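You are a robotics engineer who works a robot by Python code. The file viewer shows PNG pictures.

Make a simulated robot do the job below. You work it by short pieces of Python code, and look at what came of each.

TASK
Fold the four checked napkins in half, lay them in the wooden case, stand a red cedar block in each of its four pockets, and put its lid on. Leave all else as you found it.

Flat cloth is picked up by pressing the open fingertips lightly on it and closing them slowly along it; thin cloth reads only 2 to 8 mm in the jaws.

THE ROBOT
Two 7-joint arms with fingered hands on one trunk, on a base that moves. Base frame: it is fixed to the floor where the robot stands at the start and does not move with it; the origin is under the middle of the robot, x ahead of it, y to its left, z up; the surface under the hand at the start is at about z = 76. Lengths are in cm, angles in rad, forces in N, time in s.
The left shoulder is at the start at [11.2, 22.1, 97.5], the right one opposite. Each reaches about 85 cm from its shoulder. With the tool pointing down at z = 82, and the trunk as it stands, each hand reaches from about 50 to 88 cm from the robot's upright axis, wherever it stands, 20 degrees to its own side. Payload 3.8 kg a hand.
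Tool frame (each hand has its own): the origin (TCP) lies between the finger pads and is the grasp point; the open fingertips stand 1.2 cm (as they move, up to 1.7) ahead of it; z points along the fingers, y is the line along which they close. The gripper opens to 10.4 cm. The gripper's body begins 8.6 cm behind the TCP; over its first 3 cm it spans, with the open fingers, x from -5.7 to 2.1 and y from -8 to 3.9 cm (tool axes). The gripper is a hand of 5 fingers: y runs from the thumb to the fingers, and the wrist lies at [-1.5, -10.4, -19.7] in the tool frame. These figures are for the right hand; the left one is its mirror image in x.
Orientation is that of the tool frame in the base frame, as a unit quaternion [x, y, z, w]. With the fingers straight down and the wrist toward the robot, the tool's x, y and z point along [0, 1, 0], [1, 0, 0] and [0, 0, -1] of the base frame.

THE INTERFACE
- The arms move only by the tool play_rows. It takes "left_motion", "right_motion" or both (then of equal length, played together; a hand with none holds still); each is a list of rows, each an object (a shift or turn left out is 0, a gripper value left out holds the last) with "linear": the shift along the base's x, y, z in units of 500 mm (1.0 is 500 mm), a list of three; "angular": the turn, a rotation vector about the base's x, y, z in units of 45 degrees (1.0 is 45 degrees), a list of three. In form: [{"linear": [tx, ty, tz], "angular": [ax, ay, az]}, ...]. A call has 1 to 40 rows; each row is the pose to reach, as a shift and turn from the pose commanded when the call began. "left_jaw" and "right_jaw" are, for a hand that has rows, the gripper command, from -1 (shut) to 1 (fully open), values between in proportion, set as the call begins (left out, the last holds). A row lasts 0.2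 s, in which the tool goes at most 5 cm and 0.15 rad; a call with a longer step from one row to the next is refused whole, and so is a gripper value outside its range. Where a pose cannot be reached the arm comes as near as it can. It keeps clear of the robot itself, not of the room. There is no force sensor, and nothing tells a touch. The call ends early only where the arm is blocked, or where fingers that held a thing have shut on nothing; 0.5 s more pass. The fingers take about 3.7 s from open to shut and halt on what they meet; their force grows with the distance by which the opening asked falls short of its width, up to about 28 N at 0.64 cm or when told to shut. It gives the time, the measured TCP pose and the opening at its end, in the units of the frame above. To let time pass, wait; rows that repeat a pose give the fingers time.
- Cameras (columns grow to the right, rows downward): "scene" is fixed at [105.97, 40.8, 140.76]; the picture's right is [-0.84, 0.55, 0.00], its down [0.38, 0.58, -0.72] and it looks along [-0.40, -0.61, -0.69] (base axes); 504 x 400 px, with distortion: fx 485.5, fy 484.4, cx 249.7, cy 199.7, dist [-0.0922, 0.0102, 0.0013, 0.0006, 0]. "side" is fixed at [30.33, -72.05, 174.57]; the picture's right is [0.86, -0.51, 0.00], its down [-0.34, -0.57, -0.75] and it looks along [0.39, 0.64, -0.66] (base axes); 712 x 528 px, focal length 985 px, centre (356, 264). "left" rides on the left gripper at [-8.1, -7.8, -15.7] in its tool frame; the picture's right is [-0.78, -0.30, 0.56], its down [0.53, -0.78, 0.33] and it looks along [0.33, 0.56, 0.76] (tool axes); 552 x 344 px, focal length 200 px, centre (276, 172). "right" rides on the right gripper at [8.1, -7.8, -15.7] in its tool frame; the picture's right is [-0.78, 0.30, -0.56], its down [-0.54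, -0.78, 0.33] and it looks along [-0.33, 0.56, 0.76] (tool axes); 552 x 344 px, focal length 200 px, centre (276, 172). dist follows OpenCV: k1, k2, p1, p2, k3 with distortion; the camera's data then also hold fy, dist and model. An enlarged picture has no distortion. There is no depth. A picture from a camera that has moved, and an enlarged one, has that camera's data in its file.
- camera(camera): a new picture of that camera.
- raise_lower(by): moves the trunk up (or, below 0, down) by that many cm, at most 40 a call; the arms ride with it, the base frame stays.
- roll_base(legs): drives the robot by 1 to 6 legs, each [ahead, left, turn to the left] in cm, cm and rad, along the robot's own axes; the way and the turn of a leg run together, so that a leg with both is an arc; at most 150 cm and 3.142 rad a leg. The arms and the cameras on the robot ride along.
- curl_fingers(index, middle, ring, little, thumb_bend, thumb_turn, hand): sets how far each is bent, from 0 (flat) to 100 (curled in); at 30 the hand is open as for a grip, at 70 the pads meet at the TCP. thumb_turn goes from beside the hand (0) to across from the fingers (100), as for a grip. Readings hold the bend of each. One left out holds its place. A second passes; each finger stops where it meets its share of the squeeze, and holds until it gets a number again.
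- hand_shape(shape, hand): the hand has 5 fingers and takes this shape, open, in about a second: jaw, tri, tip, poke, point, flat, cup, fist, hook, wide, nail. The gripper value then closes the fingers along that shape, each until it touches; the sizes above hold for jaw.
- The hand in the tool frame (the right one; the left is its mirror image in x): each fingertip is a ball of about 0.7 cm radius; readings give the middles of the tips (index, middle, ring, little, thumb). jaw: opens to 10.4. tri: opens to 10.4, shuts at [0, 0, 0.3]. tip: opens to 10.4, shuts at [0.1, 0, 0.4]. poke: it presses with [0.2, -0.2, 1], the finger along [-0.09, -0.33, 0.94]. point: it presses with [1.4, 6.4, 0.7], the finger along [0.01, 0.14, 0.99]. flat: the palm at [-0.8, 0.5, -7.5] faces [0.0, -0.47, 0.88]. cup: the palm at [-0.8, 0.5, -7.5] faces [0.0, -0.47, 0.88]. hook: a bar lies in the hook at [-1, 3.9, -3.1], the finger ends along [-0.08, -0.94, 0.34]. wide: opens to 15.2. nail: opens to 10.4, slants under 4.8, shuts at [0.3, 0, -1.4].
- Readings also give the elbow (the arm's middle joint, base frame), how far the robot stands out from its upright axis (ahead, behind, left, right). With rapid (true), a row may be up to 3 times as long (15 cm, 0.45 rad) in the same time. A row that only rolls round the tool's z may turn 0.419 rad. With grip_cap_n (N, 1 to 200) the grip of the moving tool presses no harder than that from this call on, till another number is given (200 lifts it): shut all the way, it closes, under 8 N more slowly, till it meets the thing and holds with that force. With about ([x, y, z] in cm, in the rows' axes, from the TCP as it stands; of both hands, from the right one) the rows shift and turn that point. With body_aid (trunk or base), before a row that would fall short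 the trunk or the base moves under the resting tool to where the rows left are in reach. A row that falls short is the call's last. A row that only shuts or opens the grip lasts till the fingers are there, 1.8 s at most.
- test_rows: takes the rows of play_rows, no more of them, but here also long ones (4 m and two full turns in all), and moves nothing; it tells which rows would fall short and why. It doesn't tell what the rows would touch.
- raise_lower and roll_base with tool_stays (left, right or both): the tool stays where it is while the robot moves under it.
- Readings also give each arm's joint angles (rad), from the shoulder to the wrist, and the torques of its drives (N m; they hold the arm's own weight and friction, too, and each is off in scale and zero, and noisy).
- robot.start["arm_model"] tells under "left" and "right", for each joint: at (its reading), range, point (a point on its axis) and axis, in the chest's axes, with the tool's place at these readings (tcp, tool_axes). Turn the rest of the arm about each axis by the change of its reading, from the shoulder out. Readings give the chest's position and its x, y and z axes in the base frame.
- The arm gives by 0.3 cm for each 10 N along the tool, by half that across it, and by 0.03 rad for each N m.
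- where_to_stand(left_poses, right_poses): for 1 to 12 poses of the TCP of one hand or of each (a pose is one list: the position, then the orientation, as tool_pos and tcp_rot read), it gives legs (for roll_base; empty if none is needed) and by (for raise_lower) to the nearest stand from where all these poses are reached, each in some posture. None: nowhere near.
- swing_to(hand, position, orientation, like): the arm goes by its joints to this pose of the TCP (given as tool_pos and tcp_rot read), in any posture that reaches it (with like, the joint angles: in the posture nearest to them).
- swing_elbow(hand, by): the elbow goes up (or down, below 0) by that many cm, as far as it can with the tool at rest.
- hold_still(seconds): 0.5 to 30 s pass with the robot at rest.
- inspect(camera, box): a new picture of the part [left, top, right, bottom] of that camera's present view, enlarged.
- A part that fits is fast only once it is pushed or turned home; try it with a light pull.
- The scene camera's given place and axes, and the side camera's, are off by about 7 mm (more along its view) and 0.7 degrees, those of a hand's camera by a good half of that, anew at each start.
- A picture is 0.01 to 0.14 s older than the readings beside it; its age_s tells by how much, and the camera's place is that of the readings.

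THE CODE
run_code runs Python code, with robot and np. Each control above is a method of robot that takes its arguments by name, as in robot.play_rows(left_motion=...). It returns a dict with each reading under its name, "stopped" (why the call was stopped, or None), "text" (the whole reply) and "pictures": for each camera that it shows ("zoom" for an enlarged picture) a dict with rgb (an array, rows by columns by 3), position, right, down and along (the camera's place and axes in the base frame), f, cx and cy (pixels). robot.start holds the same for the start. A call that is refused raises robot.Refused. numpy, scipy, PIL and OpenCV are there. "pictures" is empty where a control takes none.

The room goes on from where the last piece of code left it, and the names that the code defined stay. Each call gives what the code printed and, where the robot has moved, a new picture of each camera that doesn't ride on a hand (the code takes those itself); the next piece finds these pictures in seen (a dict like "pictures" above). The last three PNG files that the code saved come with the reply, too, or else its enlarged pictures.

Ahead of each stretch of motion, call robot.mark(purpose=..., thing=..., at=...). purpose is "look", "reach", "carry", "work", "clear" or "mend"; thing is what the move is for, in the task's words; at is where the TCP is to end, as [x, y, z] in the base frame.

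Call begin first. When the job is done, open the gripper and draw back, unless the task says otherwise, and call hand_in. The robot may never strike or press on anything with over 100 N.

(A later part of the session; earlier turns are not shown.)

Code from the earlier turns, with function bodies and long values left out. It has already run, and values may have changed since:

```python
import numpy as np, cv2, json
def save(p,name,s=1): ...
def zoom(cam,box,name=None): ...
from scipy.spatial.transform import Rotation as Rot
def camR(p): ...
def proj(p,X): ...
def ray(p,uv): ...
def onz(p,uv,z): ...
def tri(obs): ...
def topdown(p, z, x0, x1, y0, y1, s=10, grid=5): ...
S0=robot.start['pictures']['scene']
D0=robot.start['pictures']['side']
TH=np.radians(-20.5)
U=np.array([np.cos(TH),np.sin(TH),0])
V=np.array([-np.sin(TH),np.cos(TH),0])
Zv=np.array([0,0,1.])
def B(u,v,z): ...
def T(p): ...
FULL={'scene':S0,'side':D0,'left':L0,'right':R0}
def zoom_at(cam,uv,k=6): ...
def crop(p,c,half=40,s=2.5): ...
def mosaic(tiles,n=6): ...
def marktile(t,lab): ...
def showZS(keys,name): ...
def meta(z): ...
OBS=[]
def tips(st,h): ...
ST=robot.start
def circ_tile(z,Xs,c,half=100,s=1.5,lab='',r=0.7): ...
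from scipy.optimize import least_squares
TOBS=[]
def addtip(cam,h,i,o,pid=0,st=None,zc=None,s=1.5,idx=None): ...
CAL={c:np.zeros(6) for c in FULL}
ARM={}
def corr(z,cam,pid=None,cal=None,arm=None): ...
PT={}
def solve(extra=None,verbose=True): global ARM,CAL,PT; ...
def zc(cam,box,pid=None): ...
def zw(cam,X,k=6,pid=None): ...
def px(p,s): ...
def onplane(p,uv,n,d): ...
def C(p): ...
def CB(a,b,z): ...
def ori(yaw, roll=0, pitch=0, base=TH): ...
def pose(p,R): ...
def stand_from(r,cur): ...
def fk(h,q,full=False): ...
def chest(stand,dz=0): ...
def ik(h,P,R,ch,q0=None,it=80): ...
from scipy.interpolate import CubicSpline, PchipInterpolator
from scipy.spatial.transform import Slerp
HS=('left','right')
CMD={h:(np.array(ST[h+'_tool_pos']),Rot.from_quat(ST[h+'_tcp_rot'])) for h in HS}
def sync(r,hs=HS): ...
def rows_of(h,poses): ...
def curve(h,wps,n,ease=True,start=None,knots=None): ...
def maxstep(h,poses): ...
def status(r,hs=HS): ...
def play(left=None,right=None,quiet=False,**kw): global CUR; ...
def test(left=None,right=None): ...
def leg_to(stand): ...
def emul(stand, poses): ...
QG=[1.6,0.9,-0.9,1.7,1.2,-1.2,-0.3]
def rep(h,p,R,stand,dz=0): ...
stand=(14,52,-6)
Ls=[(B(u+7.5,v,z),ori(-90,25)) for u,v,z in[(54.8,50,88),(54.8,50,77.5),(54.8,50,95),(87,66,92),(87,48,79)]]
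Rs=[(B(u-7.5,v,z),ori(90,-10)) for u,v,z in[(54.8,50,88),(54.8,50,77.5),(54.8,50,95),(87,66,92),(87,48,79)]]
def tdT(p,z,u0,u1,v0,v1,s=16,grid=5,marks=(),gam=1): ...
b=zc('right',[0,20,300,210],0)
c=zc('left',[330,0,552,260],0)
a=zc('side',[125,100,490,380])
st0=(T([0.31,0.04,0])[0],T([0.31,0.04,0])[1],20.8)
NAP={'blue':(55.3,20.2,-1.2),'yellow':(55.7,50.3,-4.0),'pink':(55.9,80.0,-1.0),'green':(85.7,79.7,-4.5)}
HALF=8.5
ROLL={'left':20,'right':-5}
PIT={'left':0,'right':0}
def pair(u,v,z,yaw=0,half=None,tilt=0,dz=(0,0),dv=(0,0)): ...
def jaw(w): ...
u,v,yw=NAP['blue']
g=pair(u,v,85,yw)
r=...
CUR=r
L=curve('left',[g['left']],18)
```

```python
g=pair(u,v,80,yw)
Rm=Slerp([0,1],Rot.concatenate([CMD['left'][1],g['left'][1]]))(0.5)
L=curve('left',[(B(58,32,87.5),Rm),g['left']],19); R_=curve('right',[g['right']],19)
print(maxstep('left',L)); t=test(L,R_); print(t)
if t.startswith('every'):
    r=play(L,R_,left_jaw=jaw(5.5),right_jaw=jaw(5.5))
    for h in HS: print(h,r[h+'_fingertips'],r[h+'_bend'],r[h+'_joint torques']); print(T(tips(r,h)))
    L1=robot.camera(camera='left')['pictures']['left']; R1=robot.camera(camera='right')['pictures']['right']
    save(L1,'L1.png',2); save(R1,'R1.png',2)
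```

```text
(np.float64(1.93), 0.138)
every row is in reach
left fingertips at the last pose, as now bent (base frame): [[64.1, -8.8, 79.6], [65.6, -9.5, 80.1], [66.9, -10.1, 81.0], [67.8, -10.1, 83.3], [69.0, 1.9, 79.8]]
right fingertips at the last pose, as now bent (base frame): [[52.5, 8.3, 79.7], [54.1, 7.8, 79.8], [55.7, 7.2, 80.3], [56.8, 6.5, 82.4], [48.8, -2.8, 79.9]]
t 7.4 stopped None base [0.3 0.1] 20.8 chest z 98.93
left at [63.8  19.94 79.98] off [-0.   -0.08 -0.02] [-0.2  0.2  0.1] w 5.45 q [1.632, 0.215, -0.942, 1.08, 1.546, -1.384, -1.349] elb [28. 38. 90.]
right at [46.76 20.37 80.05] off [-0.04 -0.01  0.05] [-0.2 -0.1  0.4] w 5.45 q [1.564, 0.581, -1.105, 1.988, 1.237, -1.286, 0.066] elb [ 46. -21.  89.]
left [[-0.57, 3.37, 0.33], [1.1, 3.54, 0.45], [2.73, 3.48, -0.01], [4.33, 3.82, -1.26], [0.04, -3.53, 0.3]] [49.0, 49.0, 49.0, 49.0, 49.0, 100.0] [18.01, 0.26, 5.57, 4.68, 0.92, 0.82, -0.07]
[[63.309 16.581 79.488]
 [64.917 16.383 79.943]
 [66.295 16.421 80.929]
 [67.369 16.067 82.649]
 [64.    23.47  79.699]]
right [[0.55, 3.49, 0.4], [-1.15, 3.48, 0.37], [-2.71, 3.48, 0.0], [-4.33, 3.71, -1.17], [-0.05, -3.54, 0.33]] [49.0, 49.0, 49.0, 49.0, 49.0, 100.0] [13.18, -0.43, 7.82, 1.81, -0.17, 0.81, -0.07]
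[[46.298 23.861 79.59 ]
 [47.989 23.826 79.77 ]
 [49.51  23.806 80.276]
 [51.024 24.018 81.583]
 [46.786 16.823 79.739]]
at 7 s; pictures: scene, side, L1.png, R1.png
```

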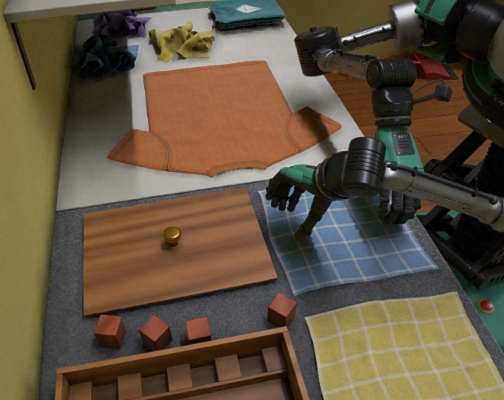

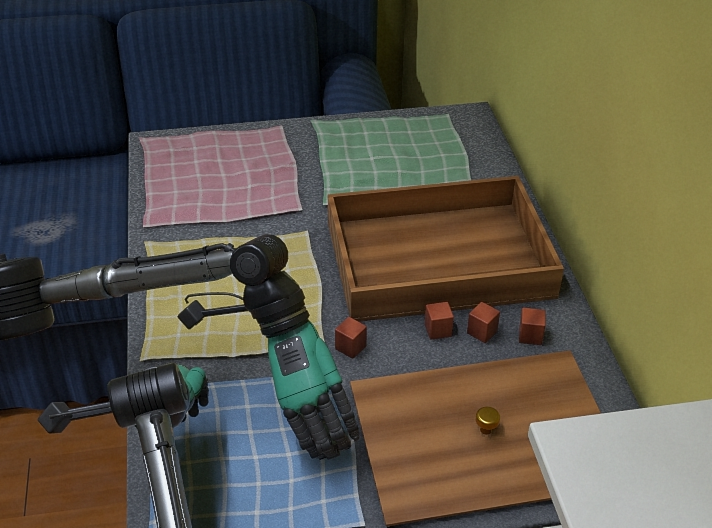

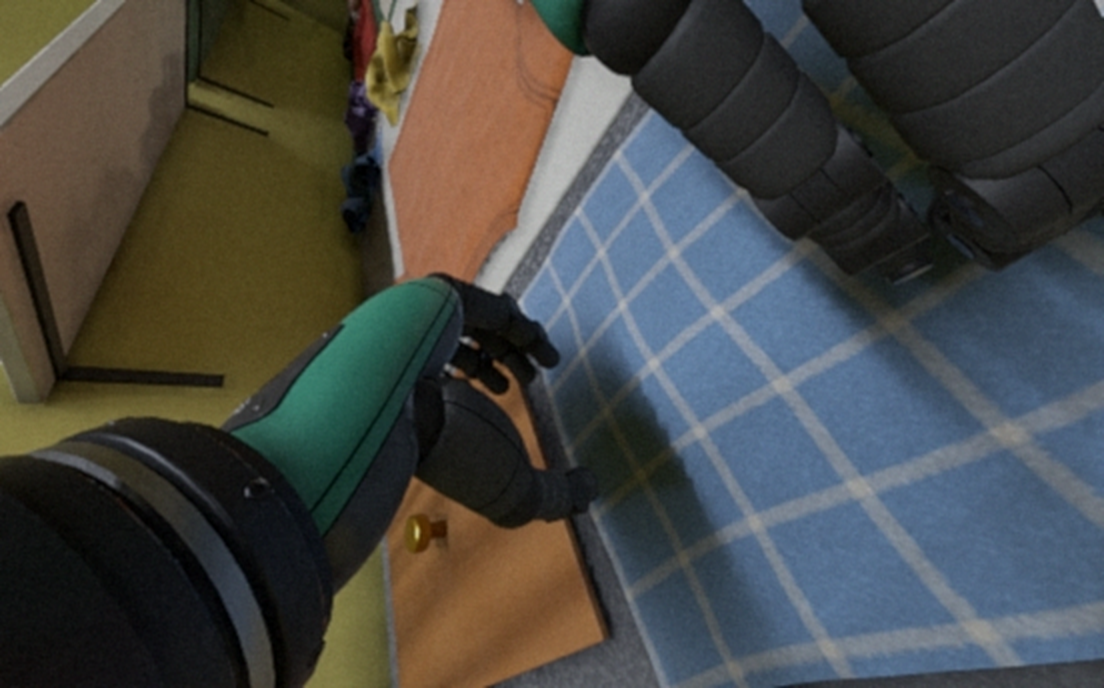

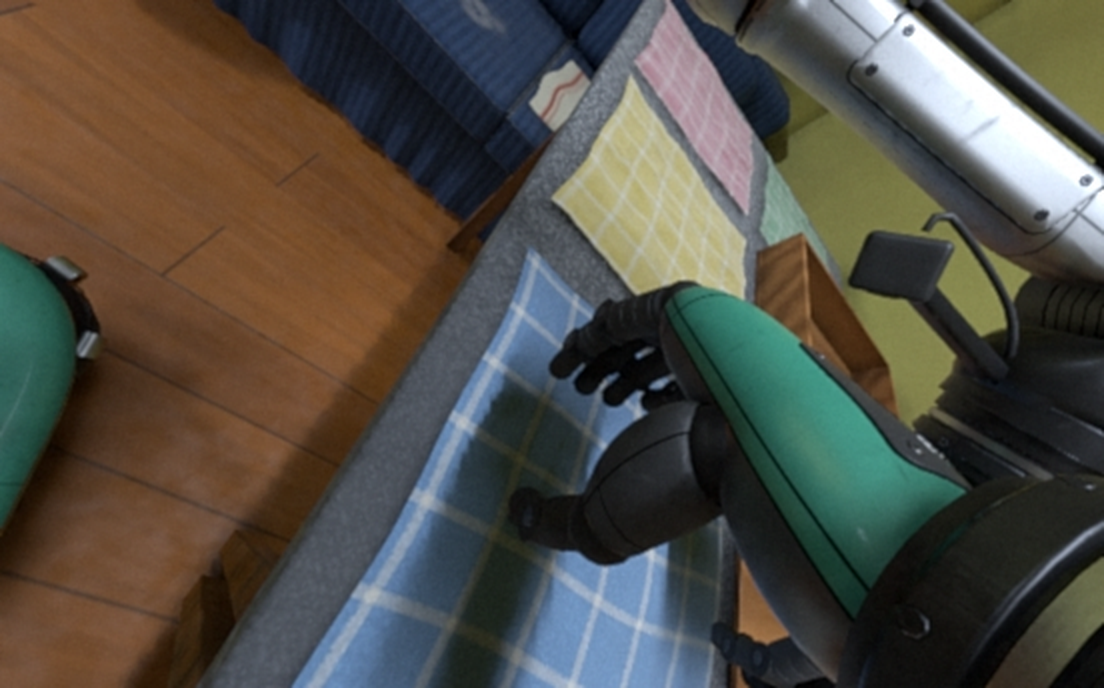

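```python
print('legs',T(onz(corr(R1,'right'),(226,124),0)),T(onz(corr(R1,'right'),(118,266),0)),T(onz(corr(R1,'right'),(108,282),0)),'sofa',T(onz(corr(R1,'right'),(150,45),0)),T(onz(corr(R1,'right'),(225,105),0)))
for z in(5,10,15,20): print(z,[np.round(onz(corr(R1,'right'),p,z)[:2],1) for p in[(0,123),(25,138),(38,170),(30,210),(0,265),(40,134),(49,170)]])
def bright(t,g=0.6): return np.clip((t/255.)**g*255,0,255).astype(np.uint8)
def tipcheck(items,name='m1.png',st=None,n=4):
    st=st or CUR; tl=[]; out={}
    for cam,h,i in items:
        X=tips(st,h); base=FULL[cam] if cam in('scene','side') else robot.camera(camera=cam)['pictures'][cam]
        z=zoom_at(cam,proj(base,X[i]),6 if cam!='side' else 4); q=corr(z,cam); c=proj(q,X[i]); out[cam,h,i]=(z,c,X[i])
        tl.append(bright(circ_tile(q,X,c,100,1.5,f'{cam} {h} {i}')))
    save(mosaic(tl,n),name); return out
tc=tipcheck([('side','left',0),('scene','left',0),('scene','left',4),('right','left',0),('side','right',1),('scene','right',0),('left','right',0),('left','right',4),('left','left',0),('left','left',4),('right','right',0),('right','right',4)])
a=zc('scene',[400,100,504,340]); save(a,'a1.png',1.6)
```

```text
legs [47.733 89.962  0.   ] [43.553  9.678  0.   ] [43.841  4.612  0.   ] sofa [-3.259 99.621  0.   ] [ 41.353 100.922   0.   ]
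5 [array([ 5.9, 33.2]), array([11.7, 30.4]), array([17.3, 21.3]), array([19.5,  9.4]), array([18.8, -5.1]), array([14.1, 32.8]), array([19.5, 21.9])]
10 [array([ 7.8, 31.3]), array([13.3, 28.6]), array([18.5, 20.1]), array([20.6,  8.8]), array([19.9, -4.8]), array([15.5, 30.9]), array([20.6, 20.6])]
15 [array([ 9.6, 29.4]), array([14.8, 26.9]), array([19.7, 18.8]), array([21.6,  8.2]), array([21.1, -4.6]), array([16.9, 29. ]), array([21.6, 19.4])]
20 [array([11.5, 27.5]), array([16.3, 25.2]), array([20.9, 17.6]), array([22.7,  7.7]), array([22.2, -4.3]), array([18.3, 27.2]), array([22.7, 18.1])]
at 7 s; pictures: m1.png, a1.png
```

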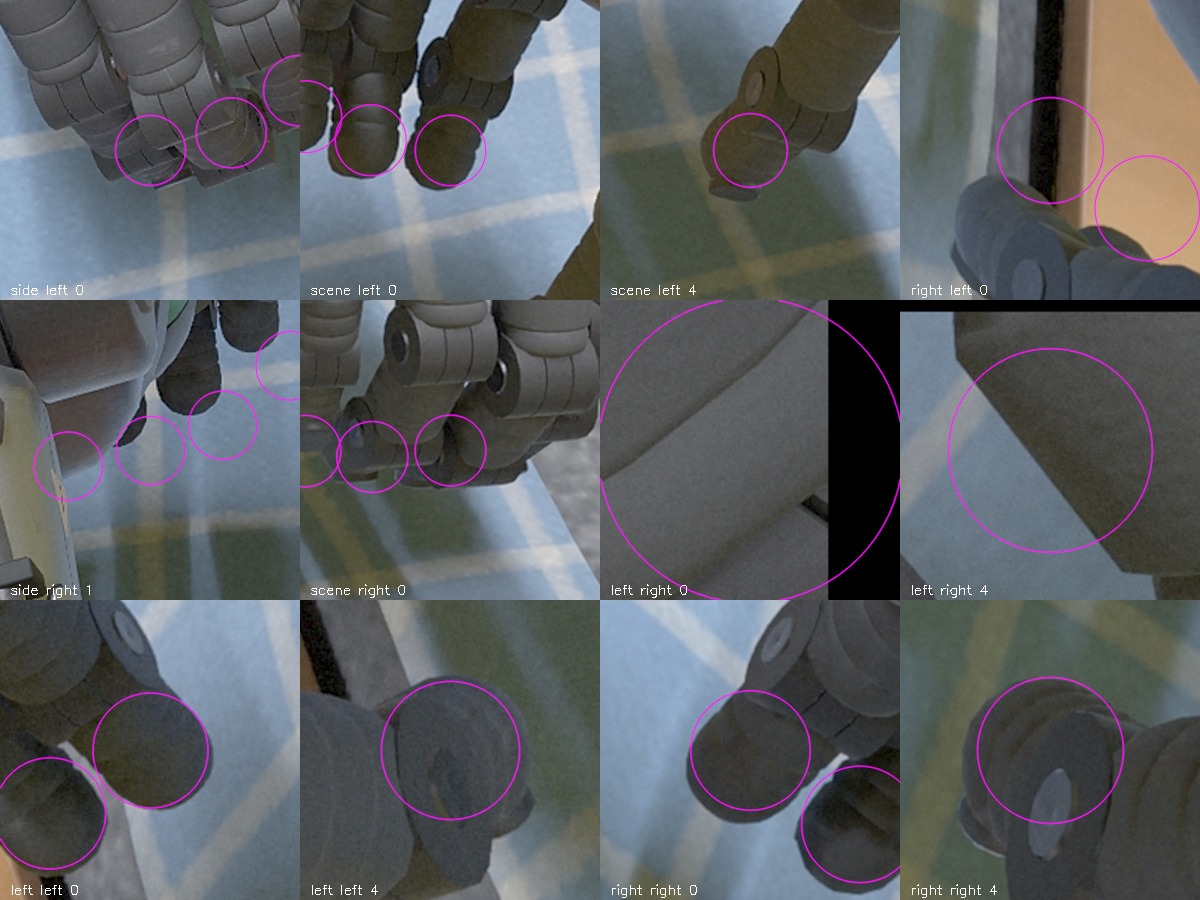

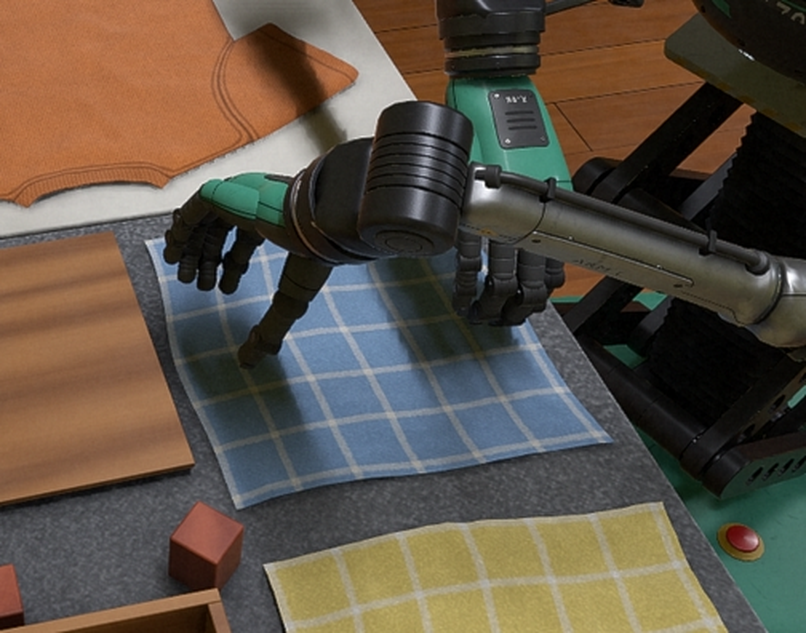

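```python
Dc=corr(D0,'side')
for n,uv in {'pNL':(139,138),'pFL':(284,126),'pNR':(143,226),'yNL':(144,241),'yFL':(308,231),'pFR':(302,210)}.items(): PT.setdefault(n,onz(Dc,uv,76.4))
PEND={}
def ask(items,pid,name='m1.png',n=6,gam=0.8):
    tl=[]; base={}
    for cam,nm in items:
        if cam not in base: base[cam]=FULL[cam] if cam in('scene','side') else robot.camera(camera=cam)['pictures'][cam]
        q=corr(base[cam],cam,pid); z=zoom_at(cam,proj(q,PT[nm]),6 if cam in('scene','side') else 4); c=proj(corr(z,cam,pid),PT[nm])
        PEND[cam,nm]=(pid,meta(z),c); tl.append(marktile(bright(crop(z,c),gam),cam[:2]+' '+nm))
    save(mosaic(tl,n),name)
def answer(d):
    for (cam,nm),o in d.items():
        pid,z,c=PEND[cam,nm]; OBS.append((cam,pid if cam in HS else 0,nm,z,c+np.array(o)/2.5))
ask([('side',k) for k in('pNL','pFL','pNR','yNL')]+[('right',k) for k in('pNL','pFL','pNR','pFR','yNL','yNR','yFL','bNL','cnl')]+[('left',k) for k in('lidA','lidD','lidC','bFR','bFL')],1)
```

```text
at 7 s; pictures: m1.png
```

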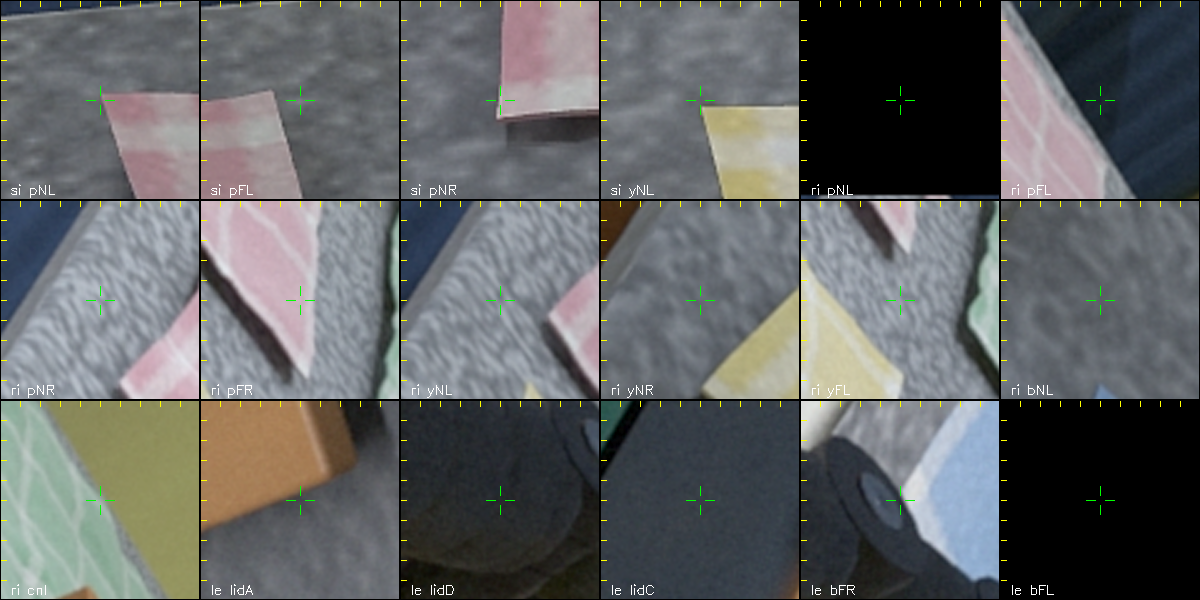

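```python
answer({('side','pNL'):(2,-7),('side','pFL'):(-27,-9),('side','pNR'):(-3,17),('side','yNL'):(1,6),
 ('right','pNR'):(20,84),('right','pFR'):(7,77),('right','yNL'):(28,82),('right','yNR'):(2,87),('right','yFL'):(3,78),('right','bNL'):(0,85),('left','lidA'):(30,-20)})
STATE={0:ST,1:CUR}
def addtc(tc,key,o,pid,idx=None):
    z,c,X=tc[key]; cam,h,i=key
    if idx is not None: X=tips(STATE[pid],h)[idx]; c=proj(corr(z,cam),X)
    TOBS.append((cam,h,pid,X,meta(z),c+np.array(o)/1.5))
addtc(tc,('scene','left',0),(-10,5),1); addtc(tc,('scene','left',4),(-12,3),1); addtc(tc,('right','left',0),(-45,75),1)
addtc(tc,('side','right',1),(-33,-42),1,idx=2)
addtc(tc,('left','left',0),(3,3),1); addtc(tc,('left','left',4),(10,-2),1); addtc(tc,('right','right',0),(-3,12),1); addtc(tc,('right','right',4),(-10,5),1)
# arm error: shift + turn about the wrist, per hand and pose
def wrist(st,h): return np.array(st[h+'_tool_pos'])+Rot.from_quat(st[h+'_tcp_rot']).apply([1.5 if h=='left' else -1.5,-10.4,-19.7])
def rv(a): return cv2.Rodrigues(np.asarray(a,float))[0]
def true_pt(X,h,pid,arm=None):
    arm=ARM if arm is None else arm
    if (h,pid) not in arm: return X
    a=arm[h,pid]; w=WR[h,pid]; return (np.asarray(X)-w)@rv(a[3:]).T+w+a[:3]
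WR={}
def newpose(st=None):
    pid=max(STATE)+1; STATE[pid]=st or CUR
    for h in HS: WR[h,pid]=wrist(STATE[pid],h)
    return pid
for p_ in STATE:
    for h in HS: WR[h,p_]=wrist(STATE[p_],h)
def corr(z,cam,pid=None,cal=None,arm=None):
    cal=CAL if cal is None else cal; arm=ARM if arm is None else arm
    d=cal[cam]; R=camR(z); q=dict(z)
    pos=np.asarray(z['position'])+d[:3]@R; R2=rv(d[3:])@R
    if (cam,pid) in arm:
        pos=true_pt(pos,cam,pid,arm); R2=R2@rv(arm[cam,pid][3:]).T
    q['position']=pos; q['right'],q['down'],q['along']=R2
    return q
def solve(extra=None,verbose=True,show=()):
    global CAL,ARM
    names=sorted({o[2] for o in OBS if sum(1 for p in OBS if p[2]==o[2])>1})
    arms=sorted({(o[0],o[1]) for o in OBS if o[0] in HS}|{(t[1],t[2]) for t in TOBS})
    cams=list(FULL)
    x0=np.concatenate([CAL[c] for c in cams]+[ARM.get(a,np.zeros(6)) for a in arms]+[PT[n] for n in names])
    def unp(x):
        cal={c:x[6*i:6*i+6] for i,c in enumerate(cams)}; k=6*len(cams)
        arm={a:x[k+6*i:k+6*i+6] for i,a in enumerate(arms)}; k+=6*len(arms)
        return cal,arm,{n:x[k+3*i:k+3*i+3] for i,n in enumerate(names)}
    def res(x):
        cal,arm,P=unp(x); r=[]
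        for cam,pid,n,z,uv in OBS:
            if n in P:
                q=corr(z,cam,pid,cal,arm); d=np.linalg.norm(P[n]-q['position'])
                r+=list((proj(q,P[n])-uv)*d/z['f']/0.05)
        for cam,h,pid,X,z,uv in TOBS:
            q=corr(z,cam,pid,cal,arm); Xa=true_pt(X,h,pid,arm); d=np.linalg.norm(Xa-q['position'])
            r+=list((proj(q,Xa)-uv)*d/z['f']/0.1)
        for c in cams:
            k=1 if c in('scene','side') else .55
            r+=list(cal[c][:3]/(np.array([.4,.4,.7])*k))+list(cal[c][3:]/(0.008*k))
        for a in arms: r+=list(arm[a][:3]/0.25)+list(arm[a][3:]/0.015)
        r+=[(P['lidA'][2]-P[k][2])/0.05 for k in('lidB','lidC','lidD')]
        r+=[(P['cnr'][2]-P[k][2])/0.05 for k in('cnl','cfr','cfl')]
        r+=[(P['lidA'][2]-0.8-P[k][2])/0.2 for k in P if k[0] in 'bypg' and k[1] in 'NF']
        if extra: r+=extra(P)
        return np.array(r)
    s=least_squares(res,x0,loss='soft_l1',x_scale='jac',max_nfev=25)
    CAL,ARM,P=unp(s.x); PT.update(P)
    if verbose:
        print('cost',round(s.cost,1),'max',np.abs(s.fun).max().round(1),np.abs(s.fun).argmax(),len(s.fun))
        for c in cams: print(c,np.round(CAL[c][:3],2),np.round(np.degrees(CAL[c][3:]),2))
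        for a in arms:
            X=np.array(STATE[a[1]][a[0]+'_tool_pos']); print(a,'wrist',np.round(T(ARM[a][:3]),2),'rot',np.round(np.degrees(T(ARM[a][3:])),2),'tcp',np.round(T(true_pt(X,*a)-X),2))
        for n in show: print(n,np.round(T(PT[n]),2))
    return s
s=solve(show=('lidA','lidC','cnr','cfl','bNL','bFR','pFR','yFL'))
for h in HS: print(h); print(T(true_pt(tips(CUR,h),h,1)))
print(T(np.array(fk('right',CUR['right_joint angles'],True)[3])@np.array(CUR['chest axes'])))
print(proj(corr(S0,'scene'),np.array([52.5,8.3,84.7])))
```

```text
cost 25.4 max 2.6 180 200
scene [ 0.12 -0.    1.32] [ 0.09 -0.18 -0.29]
side [ 0.24 -0.33  0.04] [ 0.17 -0.18  0.35]
left [ 0.04 -0.02 -0.8 ] [-0.1  -0.08 -0.39]
right [-0.29 -0.45  0.18] [-0.01  0.07  0.31]
('left', 0) wrist [ 0.08 -0.16 -0.19] rot [ 0.04 -0.55 -0.45] tcp [ 0.29 -0.23 -0.09]
('left', 1) wrist [ 0.16 -0.07 -0.04] rot [ 0.06 -0.78 -0.28] tcp [ 0.36 -0.07  0.02]
('right', 0) wrist [-0.07  0.   -0.06] rot [-0.26 -0.27  0.18] tcp [ 0.   -0.06 -0.04]
('right', 1) wrist [-0.3   0.49  0.65] rot [-0.21 -0.68  1.31] tcp [-0.31  0.43  0.62]
lidA [69.53 29.13 77.22]
lidC [100.25   7.04  77.21]
cnr [71.7  40.89 82.14]
cfl [102.65  62.82  82.14]
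bNL [42.58 33.16 76.37]
bFR [67.43  7.55 76.4 ]
pFR [68.52 67.2  76.47]
yFL [68.67 61.81 76.48]
left
[[63.662 16.512 79.496]
 [65.263 16.305 79.972]
 [66.628 16.335 80.976]
 [67.677 15.974 82.711]
 [64.384 23.397 79.723]]
right
[[45.918 24.274 80.19 ]
 [47.607 24.279 80.39 ]
 [49.122 24.295 80.913]
 [50.615 24.547 82.238]
 [46.564 17.25  80.371]]
[[ 0.35  -0.937 -0.   ]
 [-0.344 -0.128 -0.93 ]
 [ 0.921 -0.242 -0.307]
 [ 0.224 -0.317  0.922]
 [-0.08   0.936  0.342]
 [ 0.991  0.038  0.128]
 [ 0.08   0.598 -0.797]]
[411.845 208.605]
at 7 s; pictures: none, as the robot has not moved
```

```python
PIT={'left':-1.5,'right':1.3}
r0=CUR
g=pair(u,v,77.25,yw,dz=(0,-0.62),dv=(-0.1,-0.5))
r=play(curve('left',[g['left']],7),curve('right',[g['right']],7))
def hands(r):
    for h in HS: print(h,r[h+'_fingertips'],r[h+'_bend'],r[h+'_joint torques'])
hands(r0); hands(r)
def handpics(s=1.3,name='h.png',gam=0.8):
    ims=[bright(np.asarray(robot.camera(camera=h)['pictures'][h]['rgb']),gam) for h in HS]
    save(np.hstack(ims),name,s)
def pinchpics(name='p.png',k=2.5):
    ims=[]
    for h in HS:
        b=robot.camera(camera=h)['pictures'][h]; z=zoom_at(h,proj(b,np.array(CUR[h+'_tool_pos'])),k); ims.append(bright(np.asarray(z['rgb']),0.75))
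    save(np.hstack(ims),name,1.2)
pinchpics()
```

```text
t 9.2 stopped None base [0.3 0.1] 20.8 chest z 98.95
left at [63.73 19.89 77.46] off [-0.07 -0.03  0.21] [-0.1 -0.2  0.2] w 5.45 q [1.576, 0.223, -0.937, 1.087, 1.541, -1.342, -1.384] elb [27. 38. 89.]
right at [46.69 19.86 76.75] off [-0.11 -0.02  0.12] [0.1 0.  0.2] w 5.45 q [1.48, 0.63, -1.126, 2.019, 1.178, -1.201, 0.045] elb [ 45. -23.  87.]
left [[-0.57, 3.37, 0.33], [1.1, 3.54, 0.45], [2.73, 3.48, -0.01], [4.33, 3.82, -1.26], [0.04, -3.53, 0.3]] [49.0, 49.0, 49.0, 49.0, 49.0, 100.0] [18.01, 0.26, 5.57, 4.68, 0.92, 0.82, -0.07]
right [[0.55, 3.49, 0.4], [-1.15, 3.48, 0.37], [-2.71, 3.48, 0.0], [-4.33, 3.71, -1.17], [-0.05, -3.54, 0.33]] [49.0, 49.0, 49.0, 49.0, 49.0, 100.0] [13.18, -0.43, 7.82, 1.81, -0.17, 0.81, -0.07]
left [[-0.55, 3.46, 0.38], [1.1, 3.54, 0.45], [2.73, 3.48, -0.01], [4.33, 3.82, -1.26], [0.04, -3.53, 0.3]] [49.0, 49.0, 49.0, 49.0, 49.0, 100.0] [16.42, -0.27, 4.08, 3.86, 0.53, 0.41, -0.16]
right [[0.55, 3.49, 0.4], [-1.15, 3.48, 0.37], [-2.71, 3.48, 0.0], [-4.33, 3.71, -1.17], [-0.05, -3.54, 0.33]] [49.0, 49.0, 49.0, 49.0, 49.0, 100.0] [12.14, -0.07, 6.45, 1.64, -0.14, 0.5, -0.1]
at 9 s; pictures: scene, side, p.png
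```

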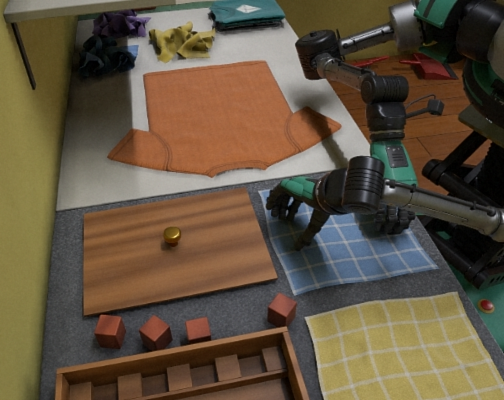

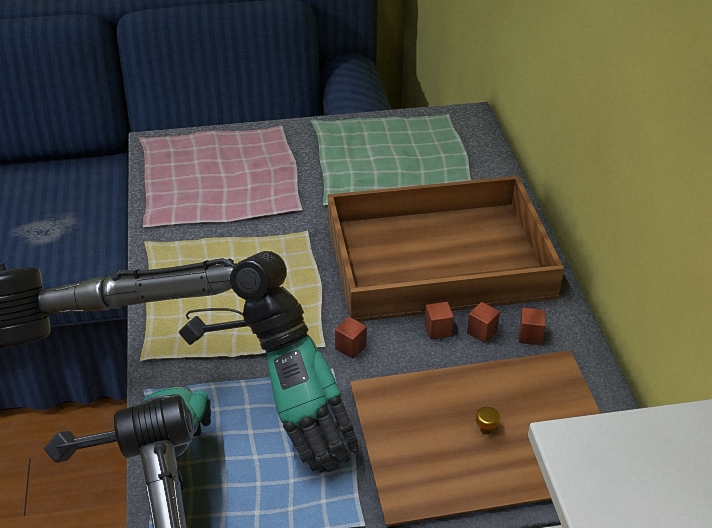

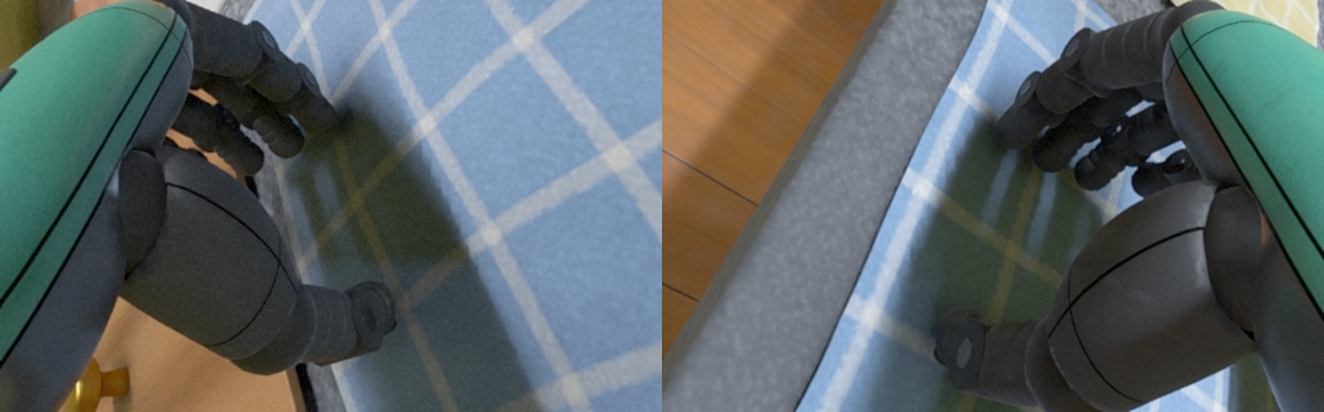

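```python
robot.mark(purpose='work',thing='blue checked napkin: pinch its middle line to fold it in half',at=[float(x) for x in g['right'][0]])
g=pair(u,v,77.12,yw,dz=(0,-0.66),dv=(-0.1,-0.5))
r=play([g['left']]*11,[g['right']]*11,left_jaw=-1,right_jaw=-1)
hands(r); pinchpics()
save(zc('scene',[250,150,450,310]),'a1.png',1.6)
```

```text
t 11.9 stopped None base [0.3 0.1] 20.8 chest z 98.92
left at [63.79 19.86 77.45] off [-0.01 -0.07  0.33] [-0.5  0.1  0.2] w 0.71 q [1.576, 0.22, -0.934, 1.079, 1.546, -1.346, -1.386] elb [27. 38. 89.]
right at [46.7  19.84 76.52] off [-0.1  -0.04  0.06] [0.1 0.1 0.2] w 0.16 q [1.477, 0.63, -1.127, 2.019, 1.175, -1.199, 0.045] elb [ 45. -23.  87.]
left [[-0.53, 3.31, 0.4], [1.12, -0.02, 0.54], [2.66, 0.05, 0.17], [4.32, 0.15, -1.18], [0.02, -0.78, 0.33]] [50.0, 71.0, 72.0, 72.0, 70.0, 100.0] [15.62, 0.84, 3.19, 3.73, 0.16, 0.25, -0.17]
right [[0.5, -0.43, 0.2], [-0.89, -0.51, 0.12], [-2.72, 0.0, 0.08], [-4.36, 0.15, -1.21], [-0.13, -1.11, 0.0]] [72.0, 73.0, 72.0, 72.0, 62.0, 100.0] [12.46, 0.49, 7.84, 2.46, -0.21, 0.87, -0.08]
at 12 s; pictures: scene, side, p.png, a1.png
```

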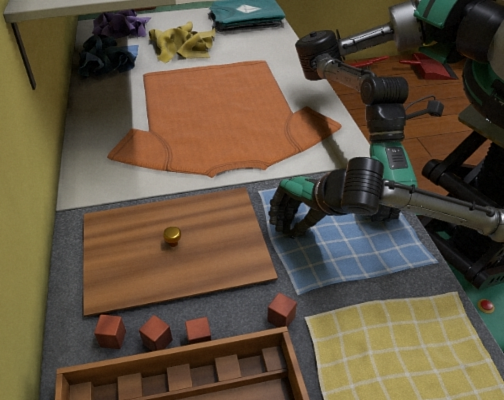

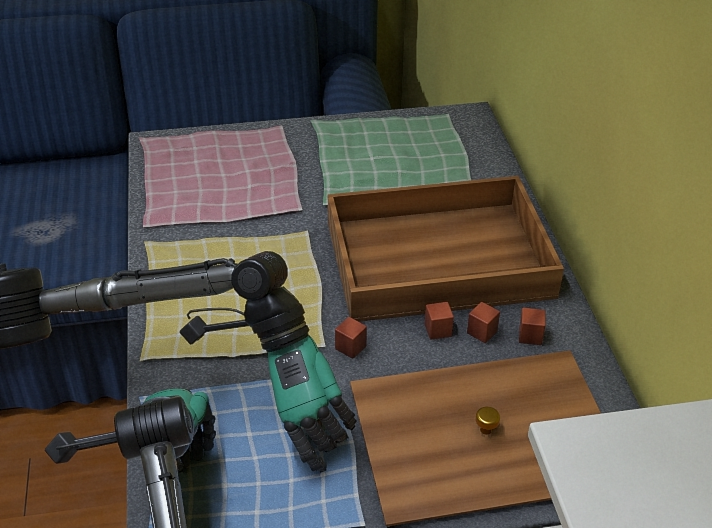

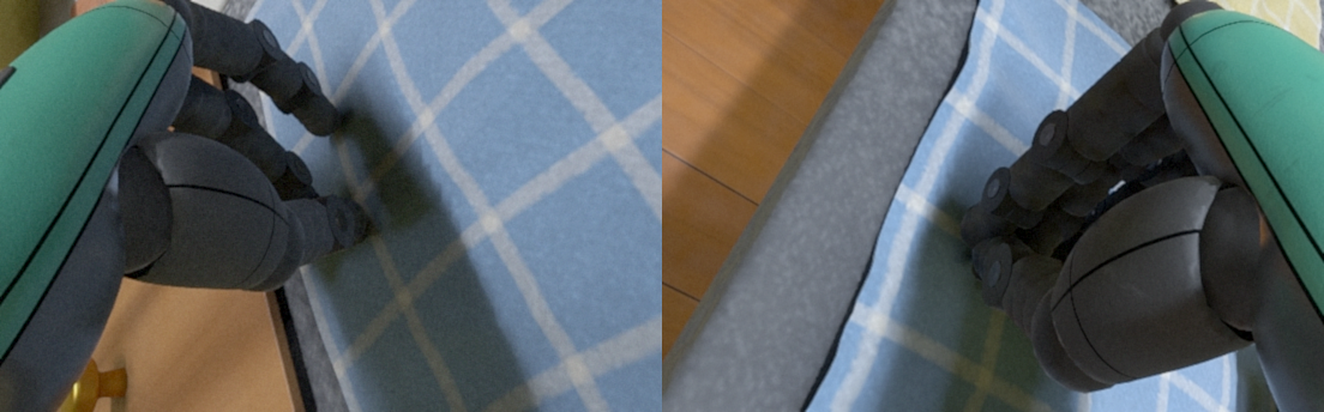

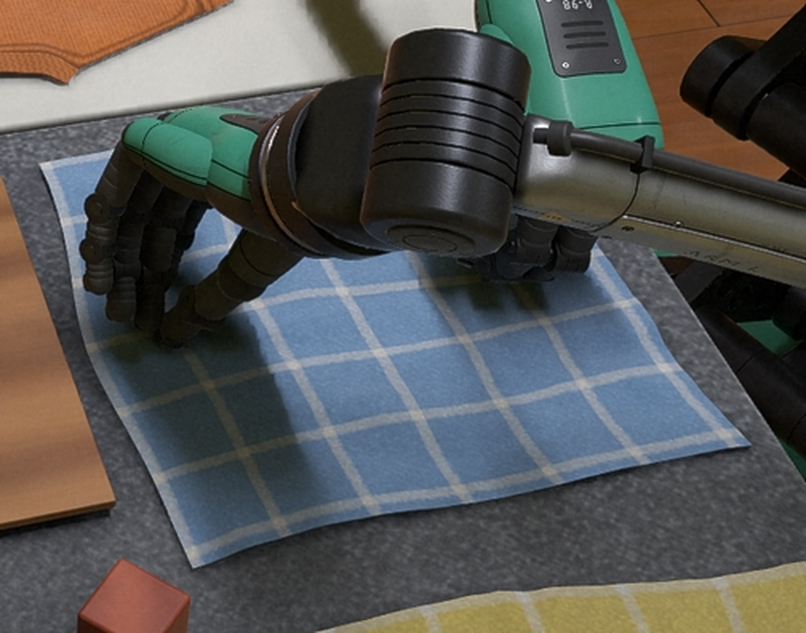

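```python
print(r['text'])
pid=newpose()
ims=[]
for h in HS:
    b=robot.camera(camera=h)['pictures'][h]; z=zoom_at(h,proj(b,np.array(CUR[h+'_tool_pos'])),4); ims.append(bright(np.asarray(z['rgb']),0.55))
save(np.hstack(ims),'p.png',1.3)
a=zc('scene',[250,150,450,310]); b=zc('side',[130,350,380,528]); c=corr(robot.camera(camera='right')['pictures']['right'],'right',1)
save(np.hstack([tdT(p,76.4,39,71,5,37,14) for p in(a,b,c)]),'t1.png')
a=zc('scene',[250,180,334,247]); b=zc('side',[150,380,270,469]); save(np.hstack([bright(np.asarray(a['rgb'])),cv2.resize(bright(np.asarray(b['rgb'])),(534,a['rgb'].shape[0]))]),'a1.png',1.3)
```

```text
clock: 11.9
left_tool_pos: [66.7, -3.74, 77.45]
left_tcp_rot: [0.968, -0.181, 0.167, 0.049]
left_gripper_width: 0.71
left_shape: jaw
left_bend: [50.0, 71.0, 72.0, 72.0, 70.0, 100.0]
left_fingertips: [[-0.53, 3.31, 0.4], [1.12, -0.02, 0.54], [2.66, 0.05, 0.17], [4.32, 0.15, -1.18], [0.02, -0.78, 0.33]]
left_joint angles: [1.576, 0.22, -0.934, 1.079, 1.546, -1.346, -1.386]
left_joint torques: [15.62, 0.84, 3.19, 3.73, 0.16, 0.25, -0.17]
left_elbow: [38.89, 26.12, 88.8]
right_tool_pos: [50.69, 2.23, 76.52]
right_tcp_rot: [0.187, 0.981, 0.004, 0.044]
right_gripper_width: 0.16
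right_shape: jaw
right_bend: [72.0, 73.0, 72.0, 72.0, 62.0, 100.0]
right_fingertips: [[0.5, -0.43, 0.2], [-0.89, -0.51, 0.12], [-2.72, 0.0, 0.08], [-4.36, 0.15, -1.21], [-0.13, -1.11, 0.0]]
right_joint angles: [1.477, 0.63, -1.127, 2.019, 1.175, -1.199, 0.045]
right_joint torques: [12.46, 0.49, 7.84, 2.46, -0.21, 0.87, -0.08]
right_elbow: [34.29, -37.2, 87.41]
left joints allow a turn about the tool's z of: [0.698, -1.222]
right joints allow a turn about the tool's z of: [3.142, -2.094]
trunk travel left (down, up): [-7.9, 37.7]
robot x, y, heading: [0.31, 0.04, 0.005]
stands out: [71.0, 32.0, 34.0, 44.0]
chest position: [7.45, 0.02, 98.92]
chest axes: [[0.9327, -0.0001, -0.3606], [0.0, 1.0, -0.0002], [0.3606, 0.0002, 0.9327]]
at 12 s; pictures: p.png, t1.png, a1.png
```

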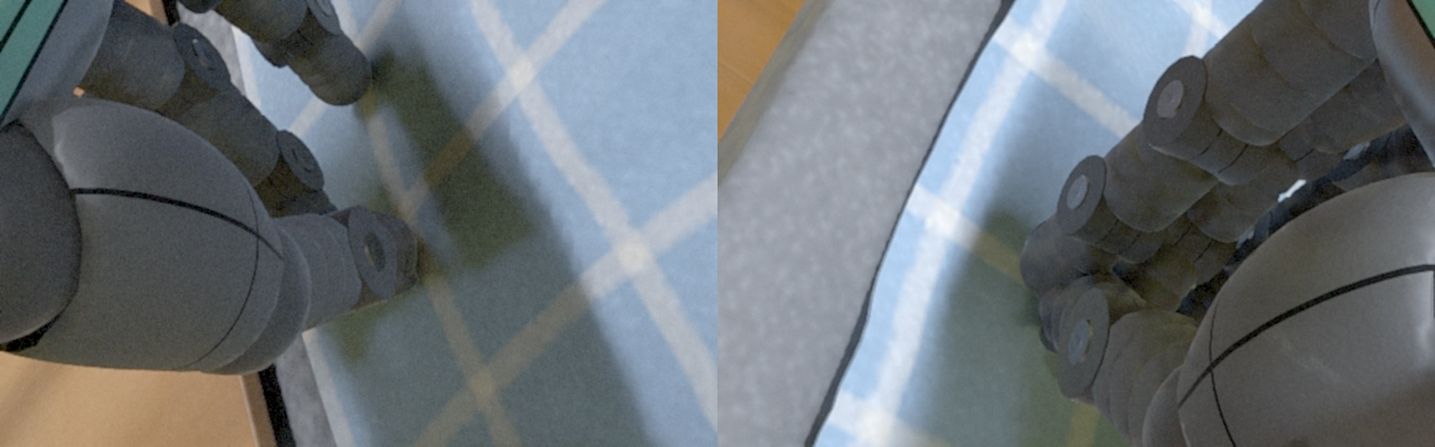

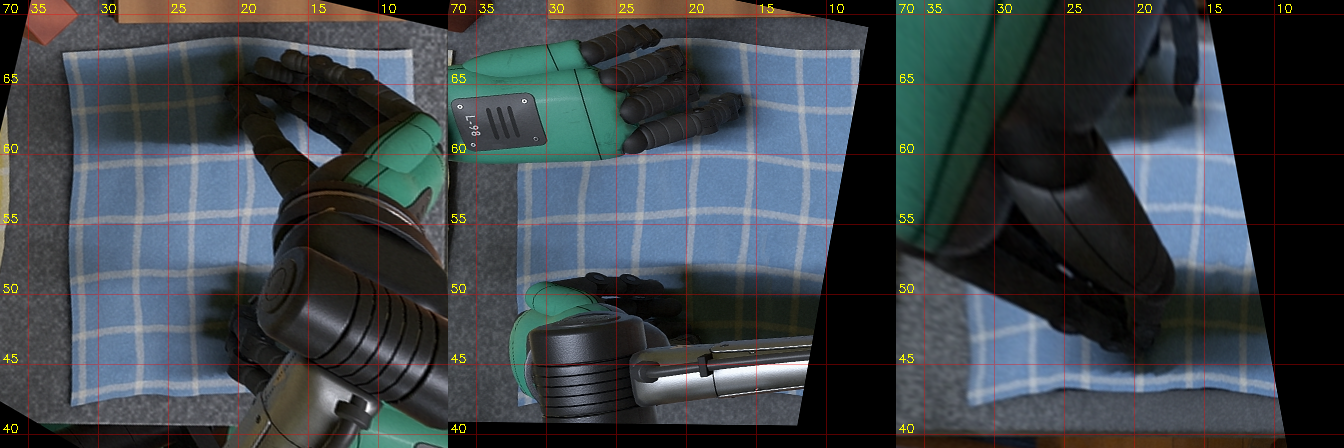

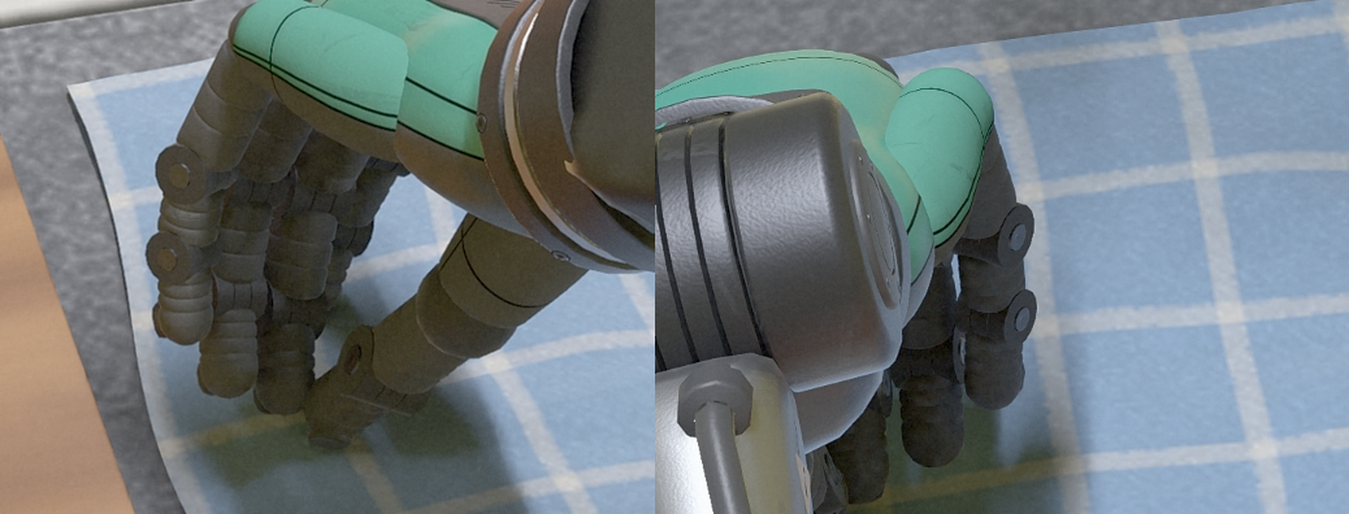

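```python
robot.mark(purpose='mend',thing='blue checked napkin: open again after the pinch caught nothing',at=[float(x) for x in g['right'][0]])
ROLL={'left':4,'right':0}; PIT={'left':-1.5,'right':1.5}
g=pair(u,v,78.3,yw,dz=(0,-0.62),dv=(-0.15,-1.35))
up={h:(CMD[h][0]+[0,0,0.9],CMD[h][1]) for h in HS}
L=[up['left']]+curve('left',[g['left']],9,start=up['left']); R_=[up['right']]+curve('right',[g['right']],9,start=up['right'])
r=play(L,R_,left_jaw=jaw(8.0),right_jaw=jaw(8.0)); hands(r); FREE=r
for h in HS: print(T(tips(r,h)))
def pinchpics(name='p.png',k=2.5,gam=0.7,s=1.2):
    ims=[]
    for h in HS:
        b=robot.camera(camera=h)['pictures'][h]; z=zoom_at(h,proj(b,np.array(CUR[h+'_tool_pos'])),k); ims.append(bright(np.asarray(z['rgb']),gam))
    save(np.hstack(ims),name,s)
pinchpics(k=2)
a=zc('scene',[250,150,450,310]); b=zc('side',[130,350,380,528]); c=corr(robot.camera(camera='right')['pictures']['right'],'right',1)
save(np.hstack([tdT(p,76.4,39,71,5,37,14) for p in(a,b,c)]),'t1.png')
```

```text
t 14.4 stopped None base [0.3 0.1] 20.8 chest z 98.95
left at [63.76 19.81 78.36] off [-0.04 -0.06  0.06] [-0.  -0.3 -0.2] w 7.94 q [1.796, -0.047, -0.97, 0.483, 1.628, -1.581, -1.48] elb [31. 31. 95.]
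right at [46.76 18.98 77.69] off [-0.05 -0.05  0.01] [-0.1 -0.1  0.1] w 8.28 q [1.477, 0.649, -1.08, 1.993, 1.292, -1.22, 0.017] elb [ 45. -23.  88.]
left [[-0.61, 4.66, 0.41], [1.15, 4.66, 0.41], [2.83, 4.7, 0.12], [4.24, 4.64, -1.39], [-0.05, -4.79, 0.26]] [39.0, 39.0, 39.0, 40.0, 40.0, 99.0] [19.35, -0.15, 2.96, 4.54, 1.05, 0.33, -0.14]
right [[0.69, 4.69, 0.44], [-1.09, 4.69, 0.32], [-2.7, 4.7, -0.01], [-4.32, 4.93, -1.59], [-0.04, -4.83, 0.35]] [39.0, 39.0, 40.0, 39.0, 38.0, 99.0] [12.64, 0.48, 7.68, 2.28, -0.08, 0.85, -0.03]
[[63.07  15.158 78.029]
 [64.825 15.12  78.16 ]
 [66.477 15.051 78.575]
 [67.773 15.123 80.183]
 [63.842 24.594 77.971]]
[[46.153 23.687 77.365]
 [47.933 23.651 77.487]
 [49.542 23.623 77.82 ]
 [51.163 23.784 79.407]
 [46.707 14.156 77.221]]
at 14 s; pictures: scene, side, p.png, t1.png
```

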